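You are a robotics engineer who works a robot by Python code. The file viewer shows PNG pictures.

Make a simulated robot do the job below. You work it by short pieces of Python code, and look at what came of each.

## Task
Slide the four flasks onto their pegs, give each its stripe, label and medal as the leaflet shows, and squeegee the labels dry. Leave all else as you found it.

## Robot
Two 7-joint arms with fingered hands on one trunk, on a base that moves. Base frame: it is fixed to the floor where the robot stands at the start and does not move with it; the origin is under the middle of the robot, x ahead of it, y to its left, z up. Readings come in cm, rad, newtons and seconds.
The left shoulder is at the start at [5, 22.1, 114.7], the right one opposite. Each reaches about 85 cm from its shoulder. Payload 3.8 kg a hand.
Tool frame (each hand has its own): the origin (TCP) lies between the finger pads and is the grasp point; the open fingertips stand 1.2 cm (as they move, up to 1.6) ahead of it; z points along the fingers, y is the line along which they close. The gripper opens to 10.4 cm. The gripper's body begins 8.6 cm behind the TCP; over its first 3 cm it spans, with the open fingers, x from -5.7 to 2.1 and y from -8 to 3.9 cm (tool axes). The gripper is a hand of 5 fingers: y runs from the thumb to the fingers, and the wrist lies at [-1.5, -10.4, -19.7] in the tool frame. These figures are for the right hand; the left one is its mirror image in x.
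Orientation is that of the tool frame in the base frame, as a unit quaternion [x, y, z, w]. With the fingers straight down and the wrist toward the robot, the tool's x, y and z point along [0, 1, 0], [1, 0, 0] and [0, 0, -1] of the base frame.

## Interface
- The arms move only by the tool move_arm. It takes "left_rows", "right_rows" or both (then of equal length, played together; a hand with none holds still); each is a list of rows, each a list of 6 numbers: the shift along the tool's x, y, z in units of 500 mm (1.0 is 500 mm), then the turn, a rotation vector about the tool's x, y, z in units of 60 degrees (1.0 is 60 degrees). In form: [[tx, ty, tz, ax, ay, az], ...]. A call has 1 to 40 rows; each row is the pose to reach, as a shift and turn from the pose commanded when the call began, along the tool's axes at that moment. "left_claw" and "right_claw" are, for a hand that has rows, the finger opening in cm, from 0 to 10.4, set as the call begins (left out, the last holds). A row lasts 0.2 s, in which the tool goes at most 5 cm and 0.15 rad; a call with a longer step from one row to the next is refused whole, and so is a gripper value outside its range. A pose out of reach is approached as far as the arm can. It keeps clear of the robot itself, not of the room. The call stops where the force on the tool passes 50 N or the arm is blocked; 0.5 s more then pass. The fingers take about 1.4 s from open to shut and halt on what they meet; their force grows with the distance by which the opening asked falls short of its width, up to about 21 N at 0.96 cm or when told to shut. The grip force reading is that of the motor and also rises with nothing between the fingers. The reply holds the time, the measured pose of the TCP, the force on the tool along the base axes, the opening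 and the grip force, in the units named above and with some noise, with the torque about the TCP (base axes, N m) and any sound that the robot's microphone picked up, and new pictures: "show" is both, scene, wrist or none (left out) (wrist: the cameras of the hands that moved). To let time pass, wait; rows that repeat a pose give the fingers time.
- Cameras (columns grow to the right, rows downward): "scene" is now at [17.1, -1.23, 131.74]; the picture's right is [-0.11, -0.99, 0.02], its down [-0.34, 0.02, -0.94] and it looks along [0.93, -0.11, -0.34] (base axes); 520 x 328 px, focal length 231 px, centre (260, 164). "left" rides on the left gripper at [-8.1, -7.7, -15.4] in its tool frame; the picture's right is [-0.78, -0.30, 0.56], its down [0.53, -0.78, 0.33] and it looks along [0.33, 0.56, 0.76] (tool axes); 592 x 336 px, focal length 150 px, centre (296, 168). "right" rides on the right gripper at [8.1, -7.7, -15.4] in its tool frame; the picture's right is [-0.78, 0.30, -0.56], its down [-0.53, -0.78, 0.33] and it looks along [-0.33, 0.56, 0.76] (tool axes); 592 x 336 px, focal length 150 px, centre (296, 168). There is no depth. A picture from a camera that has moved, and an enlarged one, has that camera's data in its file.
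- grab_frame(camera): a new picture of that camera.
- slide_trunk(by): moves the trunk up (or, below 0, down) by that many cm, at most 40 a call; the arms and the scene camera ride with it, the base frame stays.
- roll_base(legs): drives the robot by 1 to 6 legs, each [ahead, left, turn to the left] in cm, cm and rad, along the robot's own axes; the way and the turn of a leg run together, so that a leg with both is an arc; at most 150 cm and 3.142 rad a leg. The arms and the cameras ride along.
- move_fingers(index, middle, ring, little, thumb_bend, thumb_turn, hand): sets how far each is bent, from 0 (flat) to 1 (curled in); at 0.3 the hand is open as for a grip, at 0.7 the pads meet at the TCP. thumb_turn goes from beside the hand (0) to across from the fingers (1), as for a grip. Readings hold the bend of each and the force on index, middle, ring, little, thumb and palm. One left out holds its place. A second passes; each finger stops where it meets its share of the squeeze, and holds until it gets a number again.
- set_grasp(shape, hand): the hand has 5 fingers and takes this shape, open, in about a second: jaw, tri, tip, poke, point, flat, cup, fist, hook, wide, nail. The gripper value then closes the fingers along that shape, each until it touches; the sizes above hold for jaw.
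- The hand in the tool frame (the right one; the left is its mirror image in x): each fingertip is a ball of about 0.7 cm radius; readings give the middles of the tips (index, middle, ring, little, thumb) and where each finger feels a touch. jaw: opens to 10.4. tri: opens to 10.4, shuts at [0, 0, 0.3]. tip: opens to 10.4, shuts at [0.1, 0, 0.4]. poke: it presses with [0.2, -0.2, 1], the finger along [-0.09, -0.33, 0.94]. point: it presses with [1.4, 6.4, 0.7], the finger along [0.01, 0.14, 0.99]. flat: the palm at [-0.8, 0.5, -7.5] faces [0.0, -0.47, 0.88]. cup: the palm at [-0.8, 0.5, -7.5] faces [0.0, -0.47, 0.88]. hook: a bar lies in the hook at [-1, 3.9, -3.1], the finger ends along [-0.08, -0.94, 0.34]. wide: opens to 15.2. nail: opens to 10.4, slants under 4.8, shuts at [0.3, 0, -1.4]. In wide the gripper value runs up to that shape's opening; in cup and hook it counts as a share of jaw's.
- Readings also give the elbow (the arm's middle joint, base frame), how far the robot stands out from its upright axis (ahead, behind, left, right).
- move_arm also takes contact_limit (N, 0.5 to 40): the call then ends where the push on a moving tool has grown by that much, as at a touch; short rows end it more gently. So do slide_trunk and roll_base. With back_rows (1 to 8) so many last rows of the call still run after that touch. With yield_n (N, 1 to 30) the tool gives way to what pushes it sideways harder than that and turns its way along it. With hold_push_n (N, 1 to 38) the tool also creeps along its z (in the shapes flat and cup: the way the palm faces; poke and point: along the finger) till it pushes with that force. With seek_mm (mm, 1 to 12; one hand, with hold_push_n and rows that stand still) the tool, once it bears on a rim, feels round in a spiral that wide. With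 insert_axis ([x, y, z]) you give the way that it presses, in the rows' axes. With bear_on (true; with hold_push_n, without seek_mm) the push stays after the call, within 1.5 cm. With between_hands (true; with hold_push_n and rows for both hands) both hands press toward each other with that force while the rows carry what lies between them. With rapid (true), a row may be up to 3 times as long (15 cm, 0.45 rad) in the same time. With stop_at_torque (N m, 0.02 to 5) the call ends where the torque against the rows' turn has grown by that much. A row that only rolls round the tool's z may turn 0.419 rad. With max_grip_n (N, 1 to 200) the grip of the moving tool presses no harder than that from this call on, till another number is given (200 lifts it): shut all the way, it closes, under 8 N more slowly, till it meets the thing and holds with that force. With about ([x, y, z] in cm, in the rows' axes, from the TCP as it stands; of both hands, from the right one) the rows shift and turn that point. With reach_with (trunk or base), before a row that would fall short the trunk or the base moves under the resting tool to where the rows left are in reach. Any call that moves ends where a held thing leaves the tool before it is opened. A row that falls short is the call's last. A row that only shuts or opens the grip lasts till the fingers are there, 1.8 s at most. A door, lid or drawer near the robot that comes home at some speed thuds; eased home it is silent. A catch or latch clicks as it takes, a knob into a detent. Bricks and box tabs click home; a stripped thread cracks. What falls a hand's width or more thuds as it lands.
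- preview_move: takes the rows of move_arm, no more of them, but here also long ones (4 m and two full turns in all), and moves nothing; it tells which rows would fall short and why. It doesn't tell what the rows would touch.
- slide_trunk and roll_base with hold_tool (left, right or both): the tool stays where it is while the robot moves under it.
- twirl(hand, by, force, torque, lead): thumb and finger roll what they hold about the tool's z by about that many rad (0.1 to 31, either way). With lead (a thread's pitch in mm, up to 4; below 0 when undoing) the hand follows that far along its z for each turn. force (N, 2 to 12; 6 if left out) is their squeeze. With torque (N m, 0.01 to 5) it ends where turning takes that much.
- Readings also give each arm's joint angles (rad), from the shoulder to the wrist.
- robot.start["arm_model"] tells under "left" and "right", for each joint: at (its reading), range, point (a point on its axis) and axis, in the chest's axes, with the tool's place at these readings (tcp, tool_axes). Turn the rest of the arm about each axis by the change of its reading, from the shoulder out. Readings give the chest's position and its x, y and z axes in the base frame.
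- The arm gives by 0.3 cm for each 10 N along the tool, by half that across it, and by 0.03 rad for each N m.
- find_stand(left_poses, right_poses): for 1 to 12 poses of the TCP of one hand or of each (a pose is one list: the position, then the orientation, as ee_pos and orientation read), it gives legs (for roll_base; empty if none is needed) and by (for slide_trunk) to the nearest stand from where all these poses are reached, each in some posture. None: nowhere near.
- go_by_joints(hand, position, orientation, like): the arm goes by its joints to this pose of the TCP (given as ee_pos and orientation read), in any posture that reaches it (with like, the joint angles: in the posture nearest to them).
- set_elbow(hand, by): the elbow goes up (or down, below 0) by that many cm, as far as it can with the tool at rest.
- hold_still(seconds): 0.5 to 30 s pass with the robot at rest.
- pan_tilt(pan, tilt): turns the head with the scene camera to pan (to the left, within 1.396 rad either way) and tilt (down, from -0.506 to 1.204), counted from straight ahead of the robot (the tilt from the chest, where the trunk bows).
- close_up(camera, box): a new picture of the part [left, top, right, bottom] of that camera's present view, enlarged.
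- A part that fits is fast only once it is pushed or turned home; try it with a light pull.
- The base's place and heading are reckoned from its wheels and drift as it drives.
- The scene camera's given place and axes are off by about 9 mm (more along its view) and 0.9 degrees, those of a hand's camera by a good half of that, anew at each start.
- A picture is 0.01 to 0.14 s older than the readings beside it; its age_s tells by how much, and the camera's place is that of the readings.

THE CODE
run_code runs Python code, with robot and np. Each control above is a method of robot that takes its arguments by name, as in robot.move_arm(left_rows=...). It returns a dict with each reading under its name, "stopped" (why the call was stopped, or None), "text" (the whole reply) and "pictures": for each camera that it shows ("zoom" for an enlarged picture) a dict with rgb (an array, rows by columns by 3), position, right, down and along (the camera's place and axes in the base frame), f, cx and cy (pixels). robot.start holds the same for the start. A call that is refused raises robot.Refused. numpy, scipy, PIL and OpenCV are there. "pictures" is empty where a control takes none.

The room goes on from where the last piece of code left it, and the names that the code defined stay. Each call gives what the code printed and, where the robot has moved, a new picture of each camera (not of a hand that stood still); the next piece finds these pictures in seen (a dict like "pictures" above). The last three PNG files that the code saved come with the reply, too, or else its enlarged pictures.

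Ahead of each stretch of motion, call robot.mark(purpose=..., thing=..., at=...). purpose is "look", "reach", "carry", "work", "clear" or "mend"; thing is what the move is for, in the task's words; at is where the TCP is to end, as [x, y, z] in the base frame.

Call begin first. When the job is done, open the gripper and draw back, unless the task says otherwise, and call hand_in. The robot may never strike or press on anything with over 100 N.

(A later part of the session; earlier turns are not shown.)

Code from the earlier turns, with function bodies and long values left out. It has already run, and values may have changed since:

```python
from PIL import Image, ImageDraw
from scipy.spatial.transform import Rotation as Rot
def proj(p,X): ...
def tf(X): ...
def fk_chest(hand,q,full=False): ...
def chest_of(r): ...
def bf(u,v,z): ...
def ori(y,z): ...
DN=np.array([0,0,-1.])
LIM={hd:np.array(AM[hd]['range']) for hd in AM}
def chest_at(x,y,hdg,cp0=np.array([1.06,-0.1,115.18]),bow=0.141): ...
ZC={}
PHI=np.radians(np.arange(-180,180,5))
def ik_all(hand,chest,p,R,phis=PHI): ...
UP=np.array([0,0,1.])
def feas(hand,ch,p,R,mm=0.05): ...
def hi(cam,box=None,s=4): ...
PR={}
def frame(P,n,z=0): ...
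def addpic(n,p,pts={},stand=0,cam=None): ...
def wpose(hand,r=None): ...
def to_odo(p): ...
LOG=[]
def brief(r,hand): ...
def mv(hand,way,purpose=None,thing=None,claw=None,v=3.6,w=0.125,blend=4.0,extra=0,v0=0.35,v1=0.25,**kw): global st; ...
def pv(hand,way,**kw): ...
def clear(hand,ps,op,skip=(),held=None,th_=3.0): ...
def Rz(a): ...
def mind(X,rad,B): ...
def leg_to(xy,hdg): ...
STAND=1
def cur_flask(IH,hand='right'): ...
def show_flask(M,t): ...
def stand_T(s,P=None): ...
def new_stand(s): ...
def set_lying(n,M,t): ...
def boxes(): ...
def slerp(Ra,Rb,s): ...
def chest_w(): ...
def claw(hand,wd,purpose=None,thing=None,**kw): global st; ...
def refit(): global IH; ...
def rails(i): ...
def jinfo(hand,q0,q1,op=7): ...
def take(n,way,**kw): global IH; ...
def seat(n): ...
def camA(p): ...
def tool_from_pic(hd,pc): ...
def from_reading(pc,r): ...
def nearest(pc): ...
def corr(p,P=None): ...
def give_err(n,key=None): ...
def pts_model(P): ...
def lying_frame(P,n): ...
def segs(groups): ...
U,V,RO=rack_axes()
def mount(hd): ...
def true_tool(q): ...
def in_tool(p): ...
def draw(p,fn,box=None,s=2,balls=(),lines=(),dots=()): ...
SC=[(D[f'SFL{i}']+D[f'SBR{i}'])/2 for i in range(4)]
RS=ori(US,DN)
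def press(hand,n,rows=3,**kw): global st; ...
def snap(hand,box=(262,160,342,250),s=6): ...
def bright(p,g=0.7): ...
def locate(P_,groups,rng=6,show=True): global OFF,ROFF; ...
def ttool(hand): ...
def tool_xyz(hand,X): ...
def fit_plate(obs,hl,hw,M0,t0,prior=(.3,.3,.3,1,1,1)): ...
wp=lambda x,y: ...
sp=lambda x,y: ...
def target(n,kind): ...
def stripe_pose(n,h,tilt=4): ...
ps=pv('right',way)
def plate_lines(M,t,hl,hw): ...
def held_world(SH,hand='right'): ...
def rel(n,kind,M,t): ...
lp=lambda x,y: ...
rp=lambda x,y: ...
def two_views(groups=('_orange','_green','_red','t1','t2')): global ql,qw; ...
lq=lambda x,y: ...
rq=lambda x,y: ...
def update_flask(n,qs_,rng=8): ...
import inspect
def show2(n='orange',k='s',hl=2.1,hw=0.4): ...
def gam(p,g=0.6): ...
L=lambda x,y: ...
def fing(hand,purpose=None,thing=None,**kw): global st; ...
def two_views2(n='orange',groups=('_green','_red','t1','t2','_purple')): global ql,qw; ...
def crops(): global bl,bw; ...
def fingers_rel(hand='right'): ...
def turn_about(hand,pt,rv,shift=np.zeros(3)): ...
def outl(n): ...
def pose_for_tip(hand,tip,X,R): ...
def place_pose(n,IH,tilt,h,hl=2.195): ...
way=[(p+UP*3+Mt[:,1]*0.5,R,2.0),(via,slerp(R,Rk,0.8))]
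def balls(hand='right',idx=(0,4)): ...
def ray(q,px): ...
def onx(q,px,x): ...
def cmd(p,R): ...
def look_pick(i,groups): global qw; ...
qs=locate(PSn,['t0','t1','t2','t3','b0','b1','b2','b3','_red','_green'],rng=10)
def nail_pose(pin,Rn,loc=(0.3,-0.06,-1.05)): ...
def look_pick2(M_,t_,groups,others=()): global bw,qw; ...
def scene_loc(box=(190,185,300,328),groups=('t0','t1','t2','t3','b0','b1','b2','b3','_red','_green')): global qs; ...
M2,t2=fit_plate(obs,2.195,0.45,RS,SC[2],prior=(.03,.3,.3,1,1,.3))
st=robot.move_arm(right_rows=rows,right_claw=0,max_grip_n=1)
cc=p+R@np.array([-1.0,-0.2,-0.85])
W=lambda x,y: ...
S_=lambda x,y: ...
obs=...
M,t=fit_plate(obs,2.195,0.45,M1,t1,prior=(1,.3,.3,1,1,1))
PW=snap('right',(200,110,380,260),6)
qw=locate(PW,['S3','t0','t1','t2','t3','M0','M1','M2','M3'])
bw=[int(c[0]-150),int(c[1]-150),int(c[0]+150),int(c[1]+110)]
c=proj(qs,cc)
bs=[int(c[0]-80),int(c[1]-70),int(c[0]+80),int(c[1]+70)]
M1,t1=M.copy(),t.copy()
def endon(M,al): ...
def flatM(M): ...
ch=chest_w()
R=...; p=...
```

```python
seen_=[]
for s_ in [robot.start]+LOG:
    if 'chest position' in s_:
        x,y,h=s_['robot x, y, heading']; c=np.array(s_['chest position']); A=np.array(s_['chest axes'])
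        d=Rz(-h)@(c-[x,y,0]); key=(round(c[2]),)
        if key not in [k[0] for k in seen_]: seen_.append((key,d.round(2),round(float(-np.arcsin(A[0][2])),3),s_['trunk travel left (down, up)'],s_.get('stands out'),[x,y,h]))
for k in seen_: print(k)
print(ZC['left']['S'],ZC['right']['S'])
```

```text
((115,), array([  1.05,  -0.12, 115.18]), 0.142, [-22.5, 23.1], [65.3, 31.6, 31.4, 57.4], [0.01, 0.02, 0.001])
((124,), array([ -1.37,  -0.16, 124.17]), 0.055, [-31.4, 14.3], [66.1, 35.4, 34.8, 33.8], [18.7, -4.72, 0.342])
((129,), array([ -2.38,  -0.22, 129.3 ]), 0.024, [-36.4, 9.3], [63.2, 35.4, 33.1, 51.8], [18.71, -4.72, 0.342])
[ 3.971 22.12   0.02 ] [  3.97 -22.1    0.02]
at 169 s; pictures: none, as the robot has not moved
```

```python
zz=np.array([115.18,124.17,129.3]); cx_=np.polyfit(zz,[1.05,-1.37,-2.38],2); cb_=np.polyfit(zz,[0.142,0.055,0.024],2)
def chest_z(z,du=0,dv=0,dh=0):
    M,t=stand_T(STAND); x,y,h=st['robot x, y, heading']
    c,R=chest_at(x,y,h+dh,np.array([np.polyval(cx_,z),-0.15,z]),np.polyval(cb_,z)); return M@c+t+U*du+V*dv,M@R
def marg(hand,ch,p,R,zmin=95):
    s=ik_all(hand,ch,p,R)
    if s is None: return 'far'
    Q,mg,el=s; mg=np.where((el[:,2]>zmin)[:,None],mg,-9); return ' '.join(f'k{k}:{mg[:,k].max():.2f}@{np.degrees(PHI[mg[:,k].argmax()]):.0f}' for k in (0,1))
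D=pts_model(PR)
Ml,tl=frame(PR,'lab')
def label_frame(i):
    c=np.mean([D[f'L{k}{i}'] for k in ('BL','BR','FL','FR')],0); x=(D[f'LBL{i}']+D[f'LBR{i}']-D[f'LFL{i}']-D[f'LFR{i}']); x/=np.linalg.norm(x)
    return np.stack([x,np.cross(DN,x),DN],1),c      # x toward the tab (text) end
for i in range(4): print(i,tf(label_frame(i)[1]).round(1),label_frame(i)[0][:,0].round(3))
def pron(M,al,az=0):
    M=Rz(np.radians(az))@M; a=np.radians(al); return ori(-M[:,0]*np.sin(a)-M[:,2]*np.cos(a),-M[:,0]*np.cos(a)+M[:,2]*np.sin(a))
for z in (112,107,102):
    ch=chest_z(z); print('--- z',z,tf(ch[0]).round(1))
    for nm,(M_,t_) in (('s1',(M1,t1)),('s2',(M2,t2)),('s3',(RS,SC[3]))):
        print(nm,[marg('left',ch,t_+M_[:,0]*1.6,endon(flatM(M_),al)) for al in (32,40)])
    for n in ('green','red','purple'):
        Mt,ct=target(n,'s'); print(n,marg('left',ch,ct+Mt[:,0]*1.4+UP*1.1,endon(Mt,50)))
    for i in range(4):
        M_,c=label_frame(i); print('L',i,[marg('right',ch,c+M_[:,0]*1.8-UP*0.8,endon(M_,al)) for al in (70,76,82)])
    for n in ('purple','red','green','orange'):
        Mt,ct=target(n,'l'); M_=np.stack([-Mt[:,1],Mt[:,0],Mt[:,2]],1); print(n,[marg('right',ch,ct+M_[:,0]*2+UP*1.3,endon(M_,al)) for al in (35,50)])
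    for i in (0,3): print('M',i,[marg('left',ch,D[f'M{i}']+RS[:,0]*0.7,pron(RS,50,az)) for az in (35,55)])
```

```text
0 [ 92.5 -25.7  91. ] [0.991 0.131 0.   ]
1 [ 91.3 -31.3  91. ] [0.991 0.131 0.   ]
2 [ 90. -37.  91.] [0.991 0.131 0.   ]
3 [ 88.8 -42.6  91. ] [0.991 0.131 0.   ]
--- z 112 [ 18.2 -11.  112.1]
s1 ['k0:0.64@110 k1:0.77@100', 'k0:0.60@110 k1:0.69@105']
s2 ['k0:0.61@110 k1:0.61@110', 'k0:0.56@110 k1:0.56@110']
s3 ['k0:0.50@80 k1:0.50@80', 'k0:0.41@75 k1:0.41@75']
green k0:0.25@160 k1:0.56@110
red k0:0.23@145 k1:0.35@90
purple k0:0.22@110 k1:0.22@80
L 0 ['far', 'far', 'far']
L 1 ['far', 'far', 'far']
L 2 ['far', 'far', 'k0:0.33@-40 k1:0.23@100']
L 3 ['far', 'far', 'k0:0.49@-15 k1:0.21@100']
purple ['k0:0.48@115 k1:0.48@115', 'k0:0.50@110 k1:0.50@110']
red ['k0:0.31@100 k1:0.31@100', 'k0:0.47@105 k1:0.47@105']
green ['k0:0.09@80 k1:0.09@80', 'k0:0.27@90 k1:0.27@90']
orange ['k0:-0.03@60 k1:-0.03@60', 'k0:0.17@80 k1:0.17@80']
M 0 ['k0:0.85@55 k1:0.96@90', 'k0:1.04@85 k1:0.38@120']
M 3 ['far', 'k0:0.63@75 k1:0.63@75']
--- z 107 [ 20.1 -11.  107.1]
s1 ['k0:0.60@110 k1:0.75@105', 'k0:0.56@115 k1:0.65@110']
s2 ['k0:0.58@110 k1:0.59@115', 'k0:0.54@115 k1:0.54@115']
s3 ['k0:0.60@110 k1:0.60@115', 'k0:0.54@120 k1:0.54@120']
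green k0:0.16@155 k1:0.54@120
red k0:0.17@140 k1:0.33@100
purple k0:0.20@110 k1:0.20@85
L 0 ['far', 'far', 'far']
L 1 ['far', 'far', 'k0:0.45@20 k1:0.38@105']
L 2 ['far', 'far', 'k0:0.64@55 k1:0.37@100']
L 3 ['far', 'k0:0.28@-135 k1:0.07@90', 'k0:0.71@70 k1:0.31@100']
purple ['k0:0.48@125 k1:0.48@125', 'k0:0.50@120 k1:0.50@120']
red ['k0:0.29@110 k1:0.29@110', 'k0:0.46@115 k1:0.46@115']
green ['k0:0.07@90 k1:0.07@90', 'k0:0.26@100 k1:0.26@100']
orange ['k0:-0.06@70 k1:-0.06@70', 'k0:0.15@85 k1:0.15@85']
M 0 ['k0:0.95@60 k1:1.00@90', 'k0:0.95@65 k1:0.45@80']
M 3 ['far', 'k0:0.79@90 k1:0.74@105']
--- z 102 [ 22.2 -11.  102.1]
s1 ['k0:0.56@115 k1:0.66@105', 'k0:0.53@120 k1:0.59@115']
s2 ['k0:0.53@110 k1:0.55@115', 'k0:0.50@120 k1:0.50@120']
s3 ['k0:0.55@110 k1:0.57@115', 'k0:0.50@120 k1:0.50@120']
green k0:0.08@155 k1:0.49@125
red k0:0.11@140 k1:0.34@110
purple k0:0.20@115 k1:0.21@95
L 0 ['far', 'far', 'k0:0.37@30 k1:0.37@75']
L 1 ['far', 'far', 'k0:0.67@90 k1:0.46@105']
L 2 ['far', 'k0:0.48@50 k1:0.25@95', 'k0:0.75@100 k1:0.42@100']
L 3 ['far', 'k0:0.57@75 k1:0.20@90', 'k0:0.77@95 k1:0.35@95']
purple ['k0:0.48@135 k1:0.48@135', 'k0:0.48@135 k1:0.48@135']
red ['k0:0.30@120 k1:0.30@120', 'k0:0.47@130 k1:0.47@130']
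green ['k0:0.09@105 k1:0.09@105', 'k0:0.27@110 k1:0.27@110']
orange ['k0:-0.04@80 k1:-0.04@80', 'k0:0.16@95 k1:0.16@95']
M 0 ['k0:0.85@75 k1:0.87@95', 'k0:0.84@80 k1:0.51@85']
M 3 ['k0:0.55@40 k1:0.55@40', 'k0:0.87@90 k1:0.47@120']
at 169 s; pictures: none, as the robot has not moved
```

```python
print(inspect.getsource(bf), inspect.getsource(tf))
p,R=wpose('right')
Ppark=bf(np.array([68,-43,PR['z0']+30])) if True else None
print(tf(Ppark), marg('right',chest_w(),Ppark,RS), marg('right',chest_z(112),Ppark-UP*17,RS))
way=[(p+UP*5,R,3.0),(Ppark,RS)]
ps=pv('right',way); clear('right',ps[2:],1.0)
```

```text
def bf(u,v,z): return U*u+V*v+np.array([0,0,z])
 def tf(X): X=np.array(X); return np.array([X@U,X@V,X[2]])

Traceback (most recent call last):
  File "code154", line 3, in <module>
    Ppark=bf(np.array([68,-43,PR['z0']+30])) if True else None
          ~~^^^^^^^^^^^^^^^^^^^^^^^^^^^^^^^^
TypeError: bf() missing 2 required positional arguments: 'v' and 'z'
at 169 s; pictures: none, as the robot has not moved
```

```python
Ppark=bf(68,-43,PR['z0']+30)
print(tf(Ppark), marg('right',chest_w(),Ppark,RS), marg('right',chest_z(112),Ppark-UP*17,RS))
way=[(p+UP*5,R,3.0),(Ppark,RS)]
ps=pv('right',way); clear('right',ps[3:],1.0)
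pl,Rl=wpose('left'); print(tf(pl), marg('left',chest_z(112),pl-UP*17,Rl)); clear('left',[(pl-UP*h,Rl) for h in range(0,18,2)],10.4,th_=15)
```

```text
[ 68.    -43.    118.023] k0:0.66@80 k1:0.54@95 k0:0.50@65 k1:0.50@75
15 rows: every row is in reach
clearance {}
[ 72.246  -3.222 148.9  ] k0:0.42@105 k1:0.42@105
clearance {}
at 169 s; pictures: scene
```

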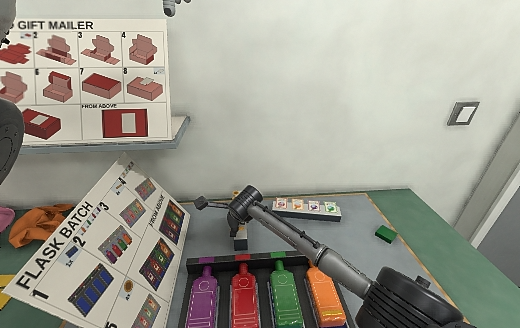

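```python
SHELF1=dict(hi('scene',[120,95,210,170],6),stand=STAND)
mv('right',way,'clear','stripe',v=4.0,v0=0.25)
robot.mark(purpose='reach',thing='stripe',at=[float(x) for x in to_odo(pl-UP*17).round(1)])
st=robot.slide_trunk(by=-17); LOG.append(st); brief(st,'right'); brief(st,'left'); print(st['chest position'],st['chest axes'],st['stands out'],st['trunk travel left (down, up)'])
g=robot.grab_frame(camera='scene')
SHELF2=dict(hi('scene',[90,0,230,110],6),stand=STAND)
Image.fromarray(SHELF1['rgb']).save('a.png'); Image.fromarray(SHELF2['rgb']).save('b.png')
```

```text
t=171.8 stop=None right rk=[  0.02 -27.07  30.08] F=[0.3, 0.6, 0.5] T=[0.01, 0.02, -0.02] w=1.01 gf=0.0 ff=[0.0, 0.1, 0.1, 0.1, 0.0, 0.0] el=[ 33. -56. 120.] q=[0.89, 0.972, -0.419, 1.845, 0.962, -1.599, 0.476]
   | right joints allow a turn about the tool's z of: [2.443, -1.92]
   rows 14 err [0.27 0.07 0.08] [ 0.003  0.001 -0.002]
t=174.4 stop=None right rk=[ -0.14 -27.21  13.25] F=[-0.1, 0.0, -0.8] T=[0.0, -0.02, 0.01] w=1.01 gf=0.1 ff=[0.0, 0.0, 0.0, 0.0, 0.0, 0.0] el=[ 35. -57. 101.] q=[0.881, 0.991, -0.209, 2.014, 0.977, -1.703, 0.497]
t=174.4 stop=None left rk=[ 3.85 12.68 44.2 ] F=[-0.1, 0.7, -0.2] T=[0.02, -0.03, 0.01] w=10.38 gf=0.0 ff=[0.0, 0.1, 0.0, 0.0, 0.1, 0.0] el=[ 50.  14. 121.] q=[2.012, 0.169, -0.628, 1.288, 0.672, -2.011, 0.597]
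[20.81, -4.24, 112.08] [[0.9275, 0.3293, -0.1771], [-0.3346, 0.9424, 0.0], [0.1669, 0.0593, 0.9842]] [63.0, 35.4, 33.1, 54.1] [-19.5, 26.2]
at 174 s; pictures: scene, right, left, a.png, b.png
```

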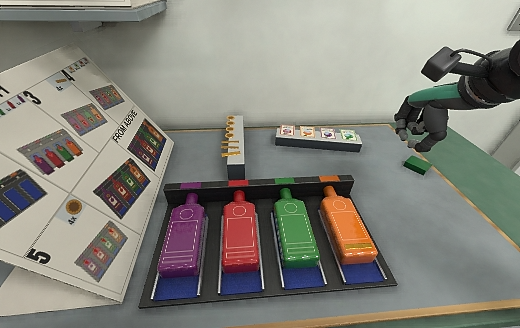

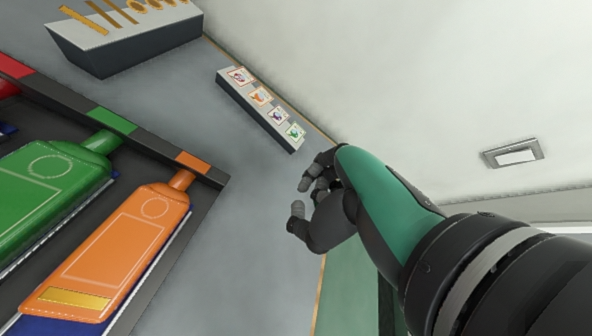

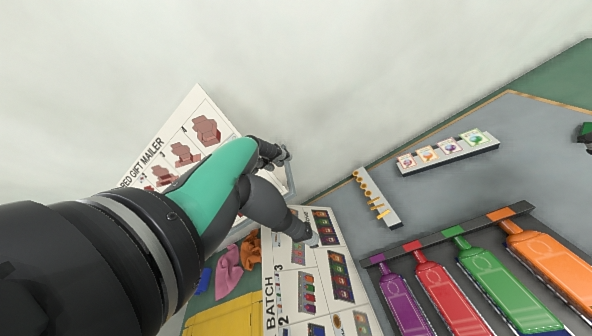

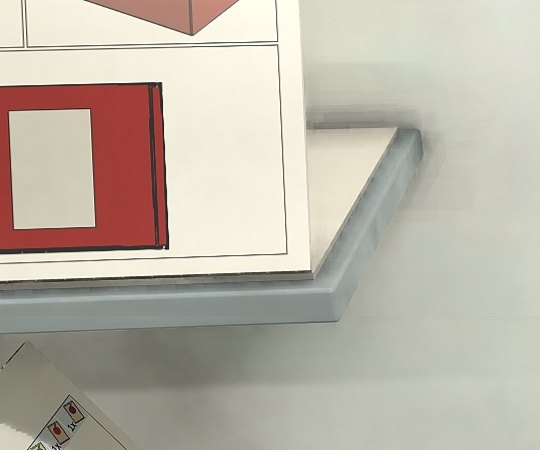

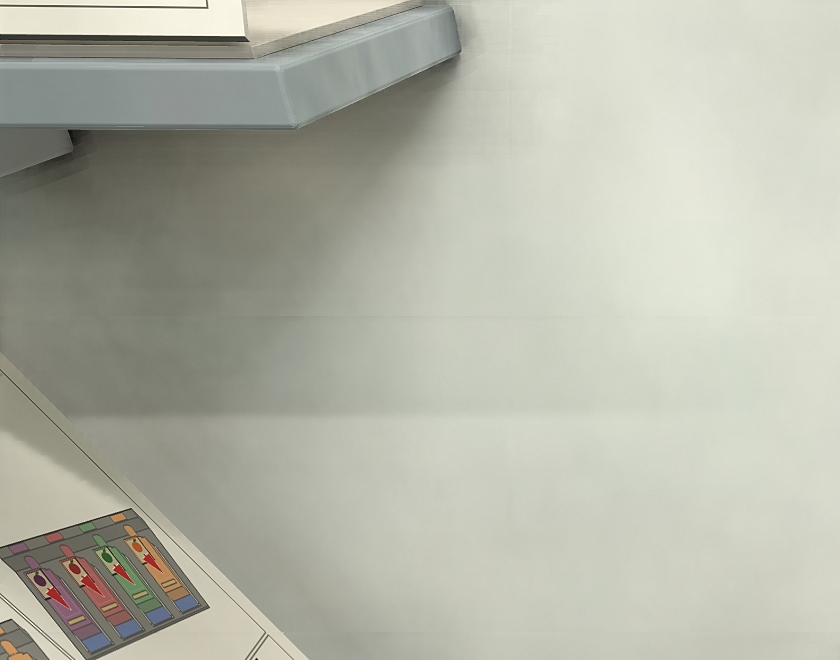

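```python
def tri2(obs):
    A=np.zeros((3,3));b=np.zeros(3)
    for q,px in obs:
        o,d=ray(q,px); d/=np.linalg.norm(d); P_=np.eye(3)-np.outer(d,d); A+=P_; b+=P_@o
    return np.linalg.solve(A,b)
q1,q2=corr(SHELF1),corr(SHELF2)
for a,b in (((338,320),(296,128)),((422,152),(461,52)),((333,290),(285,66))): print(tf(tri2([(q1,a),(q2,b)])).round(1))
```

```text
[ 82.    4.3 119.5]
[103.1   4.4 119.4]
[ 81.8   4.1 121. ]
at 174 s; pictures: none, as the robot has not moved
```

```python
_boxes2=boxes
def boxes():
    B=_boxes2(); Mtab=np.stack([U,V,UP],1)
    B['shelf']=(Mtab,bf(92,44.3,135),np.array([10,40,15.5])); return B
B=boxes()
CT=np.array([-0.1,0.0,0.35])   # left tip pinch centre
def pick_pose(M_,t_,al,s=0.9,hc=0.0,back=0.0,hl=2.195,C=CT):
    F=flatM(M_); R=endon(F,al); X=t_+M_[:,0]*(hl-s)+F[:,0]*back+UP*hc; return X-R@C,R
ch=chest_w(); q0=np.array(st['left_joint angles'])
pp,Rp=pick_pose(M1,t1,38,hc=6,back=1.5)
Q,mg,el=ik_all('left',ch,pp,Rp)
for k in (0,1):
    for i in range(len(PHI)):
        if mg[i,k]>0.3 and round(np.degrees(PHI[i]))%20==0: print(k,round(np.degrees(PHI[i])),Q[i,k].round(2),round(mg[i,k],2),tf(el[i]).round(),jinfo('left',q0,Q[i,k],10.4))
```

```text
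0 80 [ 1.75  0.45 -1.32  1.18  1.65 -1.6   2.46] 0.4 [ 50.  21. 112.] (np.float64(3.6), np.float64(0.0), -7.0)
0 100 [ 1.98  0.47 -1.7   1.18  1.95 -1.43  2.42] 0.58 [ 49.  21. 117.] (np.float64(5.3), np.float64(0.0), -4.9)
0 120 [ 2.2   0.4  -2.08  1.18  2.26 -1.27  2.32] 0.49 [ 48.  20. 122.] (np.float64(8.1), np.float64(0.0), 0.2)
1 80 [ 1.75  0.45 -1.32  1.18 -1.5   1.6  -0.68] 0.4 [ 50.  21. 112.] (np.float64(22.8), np.float64(0.0), -7.0)
1 100 [ 1.98  0.47 -1.7   1.18 -1.2   1.43 -0.72] 0.58 [ 49.  21. 117.] (np.float64(22.4), np.float64(0.0), -4.9)
1 120 [ 2.2   0.4  -2.08  1.18 -0.88  1.27 -0.82] 0.49 [ 48.  20. 122.] (np.float64(23.4), np.float64(0.0), 0.2)
at 174 s; pictures: none, as the robot has not moved
```

```python
def phi_of(hand,s_):
    cp,cR=chest_of(s_); c=ZC[hand]; P=fk_chest(hand,np.array(s_[hand+'_joint angles']),True)[2]
    S,E,Wr=c['S'],P[3],P[5]; n=(Wr-S)/np.linalg.norm(Wr-S); r1=np.array([0,0,-1.])+n*n[2]; r1/=np.linalg.norm(r1); r2=np.cross(n,r1)*c['sg']
    return np.degrees(np.arctan2((E-S)@r2,(E-S)@r1)),np.linalg.norm(Wr-S)
last=None
for s_ in LOG:
    if 'chest position' not in s_: continue
    out=[]
    for h in ('right','left'):
        ph,d=phi_of(h,s_); q=np.array(s_[h+'_joint angles']); m=np.minimum(q-LIM[h][:,0],LIM[h][:,1]-q); out.append((round(ph),round(d),int(m.argmin())+1,round(float(m.min()),2)))
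    key=(out[0][0]//3,out[0][1]//2,out[1][0]//3)
    if key!=last: print(round(s_['clock']),out,np.round(s_['right_joint angles'],1))
    last=key
```

```text
9 [(130, 33, 2, 0.24), (30, 46, 6, 0.0)] [-0.7  2.3  0.4  2.2 -0.1 -1.   0.9]
10 [(130, 37, 2, 0.24), (30, 46, 6, -0.0)] [-0.8  2.3  0.4  2.1 -0.2 -0.9  1. ]
16 [(126, 29, 4, 0.16), (102, 54, 6, 0.43)] [-0.1  2.2  0.1  2.4  0.1 -0.7  0.8]
20 [(114, 43, 5, 0.21), (102, 54, 6, 0.43)] [-0.9  2.3  1.   1.8  2.6 -1.1 -0.9]
29 [(116, 46, 1, 0.08), (102, 54, 6, 0.43)] [-1.1  2.4  0.9  1.7  2.6 -1.1 -1. ]
35 [(127, 41, 2, 0.13), (102, 54, 6, 0.43)] [-0.8  2.4  0.7  1.9  0.8 -1.6  1. ]
44 [(112, 48, 1, 0.07), (102, 54, 6, 0.43)] [-1.1  2.3  0.9  1.6  2.6 -1.4 -1.1]
50 [(114, 51, 1, -0.01), (102, 54, 6, 0.43)] [-1.2  2.3  1.   1.4  2.7 -1.4 -1.2]
55 [(86, 30, 4, 0.19), (102, 54, 6, 0.43)] [-0.5  1.6  0.9  2.3  1.7 -0.9 -0.7]
62 [(117, 50, 2, 0.5), (102, 54, 6, 0.43)] [ 1.8  0.1 -2.   1.5  0.4 -0.8  0.5]
67 [(96, 49, 5, 0.53), (102, 54, 6, 0.43)] [ 1.7  0.6 -1.7  1.5  2.3 -1.2 -0.6]
70 [(95, 51, 5, 0.53), (102, 54, 6, 0.43)] [ 1.7  0.5 -1.7  1.4  2.3 -1.3 -0.7]
77 [(121, 55, 3, 0.38), (102, 54, 6, 0.42)] [ 1.9  0.5 -2.2  1.1  0.7 -1.2  0.6]
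78 [(120, 56, 3, 0.37), (102, 54, 6, 0.42)] [ 1.9  0.5 -2.2  1.1  0.7 -1.1  0.6]
85 [(89, 52, 5, 0.68), (102, 54, 6, 0.43)] [ 1.6  0.3 -1.5  1.4  2.2 -1.2 -0.5]
88 [(88, 54, 2, 0.65), (102, 54, 6, 0.43)] [ 1.6  0.2 -1.5  1.2  2.2 -1.3 -0.6]
97 [(58, 53, 2, 0.58), (62, 55, 6, 0.17)] [ 1.1  0.2 -1.1  1.3  0.5 -1.4  1. ]
101 [(58, 54, 2, 0.58), (62, 55, 6, 0.17)] [ 1.1  0.2 -1.1  1.3  0.4 -1.3  1. ]
103 [(57, 53, 2, 0.59), (62, 55, 6, 0.17)] [ 1.1  0.2 -1.1  1.3  0.4 -1.3  1. ]
104 [(57, 54, 2, 0.54), (62, 55, 6, 0.17)] [ 1.1  0.1 -1.1  1.2  0.4 -1.3  1. ]
110 [(56, 54, 2, 0.54), (62, 55, 6, 0.17)] [ 1.1  0.1 -1.1  1.3  0.4 -1.4  1. ]
114 [(54, 30, 4, 0.18), (41, 56, 6, 0.09)] [-0.1  0.9 -0.4  2.3  0.3 -1.2  1. ]
115 [(51, 31, 4, 0.21), (41, 56, 6, 0.09)] [-0.1  0.8 -0.4  2.3  0.2 -1.2  1. ]
120 [(58, 31, 4, 0.23), (41, 56, 6, 0.09)] [-0.1  0.9 -0.4  2.3  0.4 -1.1  0.9]
123 [(62, 32, 4, 0.25), (41, 56, 6, 0.09)] [-0.1  1.  -0.4  2.3  0.5 -1.   0.8]
132 [(57, 32, 4, 0.24), (41, 56, 6, 0.09)] [-0.1  0.9 -0.4  2.3  0.4 -1.   0.9]
139 [(57, 31, 4, 0.21), (41, 56, 6, 0.09)] [-0.1  0.9 -0.4  2.3  0.4 -1.1  0.9]
141 [(65, 29, 4, 0.16), (41, 56, 6, 0.09)] [-0.3  1.  -0.3  2.4  0.4 -1.   0.9]
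142 [(64, 30, 4, 0.17), (41, 56, 6, 0.09)] [-0.2  1.  -0.3  2.3  0.4 -1.   0.9]
146 [(62, 30, 4, 0.2), (41, 56, 6, 0.09)] [-0.2  1.  -0.3  2.3  0.4 -1.   0.9]
148 [(58, 30, 4, 0.19), (41, 56, 6, 0.09)] [-0.2  0.9 -0.4  2.3  0.3 -1.   0.9]
151 [(36, 44, 6, 0.47), (41, 56, 6, 0.09)] [ 0.7  0.3 -0.8  1.8  0.2 -1.5  0.8]
154 [(42, 58, 2, 0.36), (41, 56, 6, 0.09)] [ 1.  -0.  -0.9  0.9  0.2 -1.2  0.8]
156 [(47, 58, 2, 0.38), (41, 56, 6, 0.09)] [ 1.  -0.  -1.   0.9  0.3 -1.1  0.9]
158 [(48, 58, 2, 0.38), (41, 56, 6, 0.09)] [ 1.  -0.  -1.   0.9  0.3 -1.1  0.9]
161 [(46, 57, 2, 0.47), (41, 56, 6, 0.09)] [ 1.   0.1 -0.9  1.   0.4 -1.1  0.9]
164 [(45, 58, 2, 0.44), (41, 56, 6, 0.09)] [ 1.   0.  -1.   1.   0.4 -1.   0.9]
172 [(54, 42, 6, 0.41), (41, 56, 6, 0.09)] [ 0.9  1.  -0.4  1.8  1.  -1.6  0.5]
174 [(48, 38, 6, 0.3), (55, 53, 6, -0.0)] [ 0.9  1.  -0.2  2.   1.  -1.7  0.5]
at 174 s; pictures: none, as the robot has not moved
```

```python
zz=np.array([112.08,115.18,124.17,129.3]); 
x_,y_,h_=st['robot x, y, heading']; d112=Rz(-h_)@(np.array(st['chest position'])-[x_,y_,0]); print(d112)
cx_=np.polyfit(zz,[d112[0],1.05,-1.37,-2.38],2); cb_=np.polyfit(zz,[0.178,0.142,0.055,0.024],2); print([(z,np.polyval(cx_,z).round(1),np.polyval(cb_,z).round(2)) for z in (107,102,97)])
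def rng_ok(hand,ch,p,R,k,mm=0.12,cl=1.5,op=2):
    s=ik_all(hand,ch,p,R)
    if s is None: return 'far'
    Q,mg,el=s; Bx={n:B[n] for n in ('leaflet','shelf','table','wall')}; ok=[]
    for i in np.where(mg[:,k]>mm)[0]:
        P=fk_chest(hand,Q[i,k],True)[2]@ch[1].T+ch[0]
        X=np.array([P[1]+(P[3]-P[1])*s for s in (0.4,0.7,1)]+[P[3]+(P[5]-P[3])*s for s in (0.25,0.5,0.75,1)]); 
        if mind(X,np.array([5,5,7,4.5,4.5,4.5,4.5]),Bx)>cl: ok.append(i)
    if not ok: return 'none(%.2f)'%mg[:,k].max()
    ok=np.array(ok); runs=np.split(ok,np.where(np.diff(ok)>1)[0]+1)
    return ' '.join(f'[{np.degrees(PHI[r[0]]):.0f},{np.degrees(PHI[r[-1]]):.0f}]' for r in runs)+' q57=%s'%Q[ok[np.argmax(mg[ok,k])],k][[4,6]].round(1)
def lab_place(n,al):
    Mt,ct=target(n,'l'); M_=np.stack([-Mt[:,1],Mt[:,0],Mt[:,2]],1); return ct+M_[:,0]*1.8+UP*1.2,endon(M_,al)
def keyposes():
    K={}
    K['s1']=pick_pose(M1,t1,38); K['s3']=pick_pose(RS,SC[3],38)
    for n in ('green','purple'):
        Mt,ct=target(n,'s'); K['ps_'+n]=(ct+Mt[:,0]*1.4+UP*1.2,endon(Mt,45))
    for i in (0,3):
        M_,c=label_frame(i); K[f'L{i}']=(c+M_[:,0]*1.5-UP*0.8,endon(M_,73))
    for n in ('purple','green','orange'): K['pl_'+n]=lab_place(n,52)
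    for i in (0,3): K[f'M{i}']=(D[f'M{i}']+RS[:,0]*0.7,pron(RS,50,50))
    return K
K=keyposes()
for (z,du,dv,dh) in ((103,-0.5,-28,-0.19),(107,-8,-17,-0.87)):
    ch=chest_z(z,du,dv,dh); print('---',z,du,dv,dh,'shoulder',tf(ch[0]+ch[1]@ZC['left']['S']).round(1))
    for n,(p,R) in K.items(): print(n,' | '.join(rng_ok('left',ch,p,R,k) for k in (0,1)))
```

```text
[  2.149  -0.255 112.08 ]
[(107, np.float64(4.1), np.float64(0.25)), (102, np.float64(6.4), np.float64(0.33)), (97, np.float64(8.9), np.float64(0.42))]
--- 103 -0.5 -28 -0.19 shoulder [ 29.3 -19.1 101.8]
s1 [-170,-110] [60,85] q57=[-2.2  0.9] | [-170,-110] [60,85] q57=[ 0.9 -2.3]
s3 [-165,-110] [60,105] q57=[-2.2  0.9] | [-165,-110] [60,105] q57=[ 0.9 -2.2]
ps_green none(0.08) | none(0.08)
ps_purple [-155,-110] q57=[-2.  -0.2] | none(0.11)
L0 [-140,135] q57=[-0.7 -0.3] | [-140,-45] q57=[1.6 2.8]
L3 [-25,145] q57=[0.7 0.3] | [45,145] q57=[-1.5 -2.8]
pl_purple none(0.03) | none(0.03)
pl_green none(0.06) | none(0.06)
pl_orange [95,120] q57=[ 2.  -1.5] | [95,120] q57=[-1.2  1.6]
M0 [-175,-110] q57=[-1.  -2.1] | [-175,-115] [85,85] q57=[2.2 1.1]
M3 [-160,-70] [50,75] q57=[ 2.2 -1.1] | [-160,-115] [50,110] q57=[-0.9  2. ]
--- 107 -8 -17 -0.87 shoulder [ 30.1 -19.8 106.1]
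s1 [-165,-110] [50,55] q57=[-2.   0.7] | [-165,-110] [50,55] q57=[ 1.1 -2.4]
s3 [-180,-105] [50,55] q57=[-2.2  0.8] | [-180,-105] [50,55] q57=[ 1.  -2.3]
ps_green none(-0.00) | none(-0.00)
ps_purple [-155,-105] q57=[-2.2 -0.1] | [-110,-105] q57=[1.3 2.9]
L0 [-170,105] q57=[-1.9 -0.5] | [-170,-40] q57=[1.5 2.7]
L3 [-155,115] q57=[1.5 0.5] | [20,115] q57=[-1.6 -2.7]
pl_purple [-160,-95] q57=[-2.4  1.9] | [-160,-95] q57=[ 0.7 -1.3]
pl_green none(-0.03) | none(-0.03)
pl_orange none(0.06) | none(0.06)
M0 [-170,-115] q57=[-1.  -2.2] | [-170,-120] q57=[2.1 1. ]
M3 [-180,-60] [30,70] [170,175] q57=[ 1.9 -1.1] | [-180,-120] [-65,-60] [30,75] [170,175] q57=[-1.2  2. ]
at 174 s; pictures: none, as the robot has not moved
```

```python
def stripe_keys(alp=38,al=45):
    K={'s1':pick_pose(M1,t1,alp,hc=2),'s3':pick_pose(RS,SC[3],alp)}
    for n in ('green','red','purple'):
        Mt,ct=target(n,'s'); K[n]=(ct+Mt[:,0]*1.4+UP*1.5,endon(Mt,al))
    return K
K=stripe_keys()
def short(s): return ' '.join(x for x in s.split(' ') if not x.startswith('[-1') and (x.startswith('[') or x.startswith('n') or x.startswith('f')))
for z in (107,112,117):
  for (du,dv,dh) in ((0,0,0),(0,-7,0),(0,-14,0),(-0.5,-7,-0.19),(-0.5,-14,-0.19)):
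    ch=chest_z(z,du,dv,dh); print(z,du,dv,dh,tf(ch[0]+ch[1]@ZC['left']['S']).round(0),' ; '.join(n+' '+short(rng_ok('left',ch,p,R,1)) for n,(p,R) in K.items()))
```

```text
107 0 0 0 [ 24.  11. 106.] s1 none(0.65) ; s3 [140,140] ; green [135,155] ; red [125,140] ; purple none(0.18)
107 0 -7 0 [ 24.   4. 106.] s1 [130,135] ; s3 [120,135] ; green [130,145] ; red [105,125] ; purple [80,95]
107 0 -14 0 [ 24.  -3. 106.] s1 [115,125] ; s3 [85,130] ; green [115,130] ; red [75,105] ; purple [70,80]
107 -0.5 -7 -0.19 [ 28.   2. 106.] s1 none(0.58) ; s3 [125,125] ; green [130,130] ; red none(0.07) ; purple none(0.06)
107 -0.5 -14 -0.19 [ 28.  -5. 106.] s1  ; s3 [105,120] ; green none(0.09) ; red none(0.05) ; purple [65,65]
112 0 0 0 [ 22.  11. 111.] s1 [135,140] ; s3 [10,15] [110,140] ; green [125,170] ; red [115,150] ; purple [115,120]
112 0 -7 0 [ 22.   4. 111.] s1 [125,135] ; s3 [-45,-40] [10,55] [65,135] ; green [120,155] ; red [90,125] ; purple [65,100]
112 0 -14 0 [ 22.  -3. 111.] s1 [105,130] ; s3 [10,135] ; green [105,135] ; red [70,110] ; purple [65,85]
112 -0.5 -7 -0.19 [ 26.   3. 111.] s1 [120,120] ; s3 [115,125] ; green [120,135] ; red none(0.09) ; purple none(0.07)
112 -0.5 -14 -0.19 [ 26.  -4. 111.] s1 [110,115] ; s3 [85,125] ; green none(0.11) ; red none(0.07) ; purple [65,75]
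117 0 0 0 [ 21.  11. 117.] s1 [125,140] ; s3 far ; green [115,165] ; red [110,140] ; purple [110,120]
117 0 -7 0 [ 21.   4. 117.] s1 [110,135] ; s3 far ; green [110,145] ; red [60,125] ; purple [60,105]
117 0 -14 0 [ 21.  -3. 117.] s1 [35,35] [85,130] ; s3 far ; green [60,130] ; red [60,110] ; purple [60,90]
117 -0.5 -7 -0.19 [ 24.   3. 117.] s1 [115,125] ; s3 [-80,-40] [10,25] [95,130] ; green [110,130] ; red [60,105] ; purple [60,85]
117 -0.5 -14 -0.19 [ 24.  -4. 117.] s1 [100,120] ; s3 [15,130] ; green [100,115] ; red none(0.11) ; purple [60,80]
at 174 s; pictures: none, as the robot has not moved
```

```python
def table_(hand,ch,K,k,phs=range(30,160,10),names=('leaflet','shelf')):
    Bx={n:B[n] for n in names}
    print('      '+' '.join(f'{p:>11d}' for p in phs))
    for n,(p,R) in K.items():
        s=ik_all(hand,ch,p,R,np.radians(list(phs)))
        if s is None: print(n,'far'); continue
        Q,mg,el=s; row=[]
        for i in range(len(Q)):
            q=Q[i,k]; m=np.minimum(q-LIM[hand][:,0],LIM[hand][:,1]-q); P=fk_chest(hand,q,True)[2]@ch[1].T+ch[0]
            X=np.array([P[1]+(P[3]-P[1])*s for s in (0.4,0.7,1)]+[P[3]+(P[5]-P[3])*s for s in (0.25,0.5,0.75,1)])
            row.append(f'{m.min():5.2f}j{m.argmin()+1}{mind(X,np.array([5,5,7,4.5,4.5,4.5,4.5]),Bx):4.0f}')
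        print(f'{n[:6]:6s}'+' '.join(row))
K=stripe_keys(35,40)
for z,dv in ((112,-14),(112,-20),(115,-20)):
    print(z,dv); table_('left',chest_z(z,0,dv,-0.05),K,1)
```

```text
112 -14
               30          40          50          60          70          80          90         100         110         120         130         140         150
s1     0.01j6  -2  0.09j6  -3  0.19j6  -4  0.29j6  -3  0.39j6  -3  0.49j6  -2  0.59j6  -1  0.68j6   0  0.45j3   2  0.23j3   3  0.04j3   3 -0.13j3   3 -0.29j3   3
s3     0.15j6   2  0.20j6   2  0.26j6   2  0.32j6   2  0.37j6   2  0.43j6   2  0.49j6   2  0.55j6   2  0.56j3   2  0.37j3   2  0.18j3   2  0.01j3   2 -0.17j3   2
green -0.32j6   2 -0.18j6   2 -0.03j6   1  0.12j6   1  0.19j4   1  0.19j4   1  0.19j4   1  0.19j4   2  0.19j4   4  0.19j4   8  0.05j3  12 -0.07j3  16 -0.17j3  21
red   -0.31j6   5 -0.17j6   4 -0.01j6   4  0.14j6   4  0.15j4   5  0.15j4   5  0.15j4   6  0.07j3   8 -0.21j3   9 -0.35j3  11 -1.98j1  13 -1.96j1  15 -1.95j1  15
purple-0.30j6   3 -0.16j6   3 -0.01j6   3  0.14j6   3  0.23j4   3  0.23j4   4 -1.01j1   4 -1.42j1   5 -1.57j1   6 -1.66j1   7 -1.73j1   7 -1.80j1   7 -1.85j1   7
112 -20
               30          40          50          60          70          80          90         100         110         120         130         140         150
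s1     0.00j6   1  0.09j6   0  0.18j6   0  0.27j6   0  0.37j6   1  0.47j6   2  0.56j6   3  0.62j3   3  0.37j3   3  0.15j3   3 -0.05j3   3 -0.22j3   3 -0.37j3   3
s3     0.16j6   2  0.20j6   2  0.25j6   2  0.30j6   2  0.35j6   2  0.40j6   2  0.45j6   2  0.49j6   2  0.54j6   2  0.34j3   2  0.16j3   2 -0.03j3   2 -0.20j3   2
green -0.32j6   5 -0.17j6   5 -0.02j6   5  0.13j6   5  0.15j4   6  0.15j4   6  0.15j4   7  0.15j4   8  0.08j3  10 -0.13j3  14 -0.26j3  17 -0.35j3  21 -0.42j3  23
red   -0.31j6   7 -0.16j6   7 -0.01j6   7  0.14j6   7  0.19j4   8  0.19j4   9 -1.53j1  10 -1.68j1  11 -1.73j1  13 -1.77j1  14 -1.80j1  15 -1.84j1  15 -1.88j1  15
purple-0.30j6   4 -0.15j6   4 -0.01j6   4  0.14j6   4  0.28j6   5 -0.08j1   5 -0.79j1   6 -1.19j1   7 -1.41j1   7 -1.55j1   7 -1.67j1   7 -1.76j1   7 -1.85j1   7
115 -20
               30          40          50          60          70          80          90         100         110         120         130         140         150
s1     0.06j6   3  0.14j6   2  0.23j6   2  0.32j6   2  0.41j6   2  0.50j6   3  0.59j6   3  0.67j3   3  0.42j3   3  0.20j3   3  0.00j3   3 -0.17j3   3 -0.33j3   3
s3     0.26j6   2  0.29j6   2  0.32j6   2  0.36j6   2  0.39j6   2  0.41j4   2  0.41j4   2  0.41j4   2  0.41j4   2  0.40j3   2  0.21j3   2  0.03j3   2 -0.14j3   2
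green -0.25j6   8 -0.11j6   8  0.03j6   8  0.18j4   7  0.18j4   7  0.18j4   7  0.18j4   8  0.18j4   9  0.11j3  11 -0.10j3  14 -0.24j3  18 -0.33j3  21 -0.41j3  23
red   -0.26j6   9 -0.11j6   8  0.03j6   8  0.18j6   8  0.22j4   9  0.22j4   9 -0.34j3  10 -1.93j1  11 -1.93j1  12 -1.95j1  14 -1.98j1  15 -0.44j3  15 -0.40j3  15
purple-0.26j6   5 -0.12j6   5  0.02j6   5  0.17j6   5  0.31j6   5  0.20j1   5 -0.68j1   6 -1.25j1   7 -1.52j1   7 -1.68j1   7 -1.80j1   7 -1.89j1   7 -1.98j1   7
at 174 s; pictures: none, as the robot has not moved
```

```python
for z,dv in ((112,-23),(112,-25),(114.5,-21)):
    print(z,dv); table_('left',chest_z(z,0,dv,0),K,1,range(40,120,10))
```

```text
112 -23
               40          50          60          70          80          90         100         110
s1     0.10j6   3  0.18j6   3  0.27j6   3  0.36j6   3  0.45j6   3  0.53j6   3  0.61j6   3  0.41j3   3
s3 far
green -0.17j6   7 -0.02j6   8  0.13j6   8  0.19j4   9  0.19j4   9  0.19j4  10  0.19j4  12  0.03j3  14
red   -0.16j6   8 -0.01j6   8  0.14j6   9  0.26j4   9  0.26j4  10 -1.76j1  11 -1.76j1  13 -1.79j1  13
purple-0.16j6   5 -0.01j6   5  0.13j6   5  0.27j6   5 -0.05j1   6 -0.94j1   6 -1.33j1   7 -1.52j1   7
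112 -25
               40          50          60          70          80          90         100         110
s1     0.10j6   3  0.18j6   3  0.26j6   3  0.35j6   3  0.44j6   3  0.52j6   3  0.60j6   3  0.40j3   3
s3 far
green -0.17j6   9 -0.02j6   9  0.13j6  10  0.20j4  10  0.20j4  11  0.20j4  12  0.19j3  14 -0.12j3  16
red   -0.16j6   9 -0.01j6   9  0.14j6  10  0.28j4  11  0.28j4  11 -1.38j1  12 -1.62j1  13 -1.70j1  14
purple-0.16j6   5 -0.02j6   5  0.13j6   5  0.27j6   6 -0.11j1   6 -0.90j1   7 -1.29j1   7 -1.49j1   7
114.5 -21
               40          50          60          70          80          90         100         110
s1     0.14j6   3  0.23j6   3  0.31j6   3  0.40j6   3  0.49j6   3  0.57j6   3  0.65j6   3  0.47j3   3
s3 far
green -0.12j6   8  0.02j6   8  0.17j6   8  0.22j4   8  0.22j4   8  0.22j4   9  0.22j4  10  0.18j3  12
red   -0.12j6   8  0.02j6   8  0.17j6   9  0.26j4   9  0.26j4  10  0.26j4  11 -0.28j3  12 -0.45j3  13
purple-0.13j6   5  0.01j6   5  0.16j6   5  0.30j6   5  0.40j4   6 -0.91j1   6 -1.47j1   7 -1.67j1   7
at 174 s; pictures: none, as the robot has not moved
```

```python
pl,Rl=wpose('left')
robot.mark(purpose='reach',thing='stripe',at=[float(x) for x in to_odo(pl-V*20).round(1)])
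st=robot.roll_base(legs=[[-0.1,-20,0]]); LOG.append(st); print(st['stopped'],st['robot x, y, heading'])
st=robot.pan_tilt(pan=0.55,tilt=0.5); LOG.append(st)
STAND=2; new_stand(2)
for k in ('z','rx','ry'): PR[f'st2.{k}']=PR[f'st1.{k}']
A2=addpic('A2',hi('scene',[60,60,460,328],4),stand=2); give_err('A2')
B2=addpic('B2',hi('left',[330,120,592,336],4),stand=2); give_err('B2')
G=['t0','t1','t2','t3','b0','b1','b2','b3','_purple','_red','_green','S3','M0','M1','M2','M3']
def ov(q,fn,box=None,s=1):
    L_=[]
    for n in ('purple','red','green','orange'): L_+=outl(n)
    D=pts_model(PR)
    for i in range(4): L_.append([D[f't{k}{i}'] for k in ('BL','BR','FR','FL','BL')]); L_.append([D[f'L{k}{i}'] for k in ('BL','BR','FR','FL','BL')])
    L_.append(plate_lines(RS,SC[3],2.195,0.45)); draw(q,fn,box,s,lines=L_)
ov(corr(A2),'a.png',s=0.8); ov(corr(B2),'b.png')
```

```text
None [25.39, -23.61, 0.341]
at 178 s; pictures: scene, right, left, a.png, b.png
```

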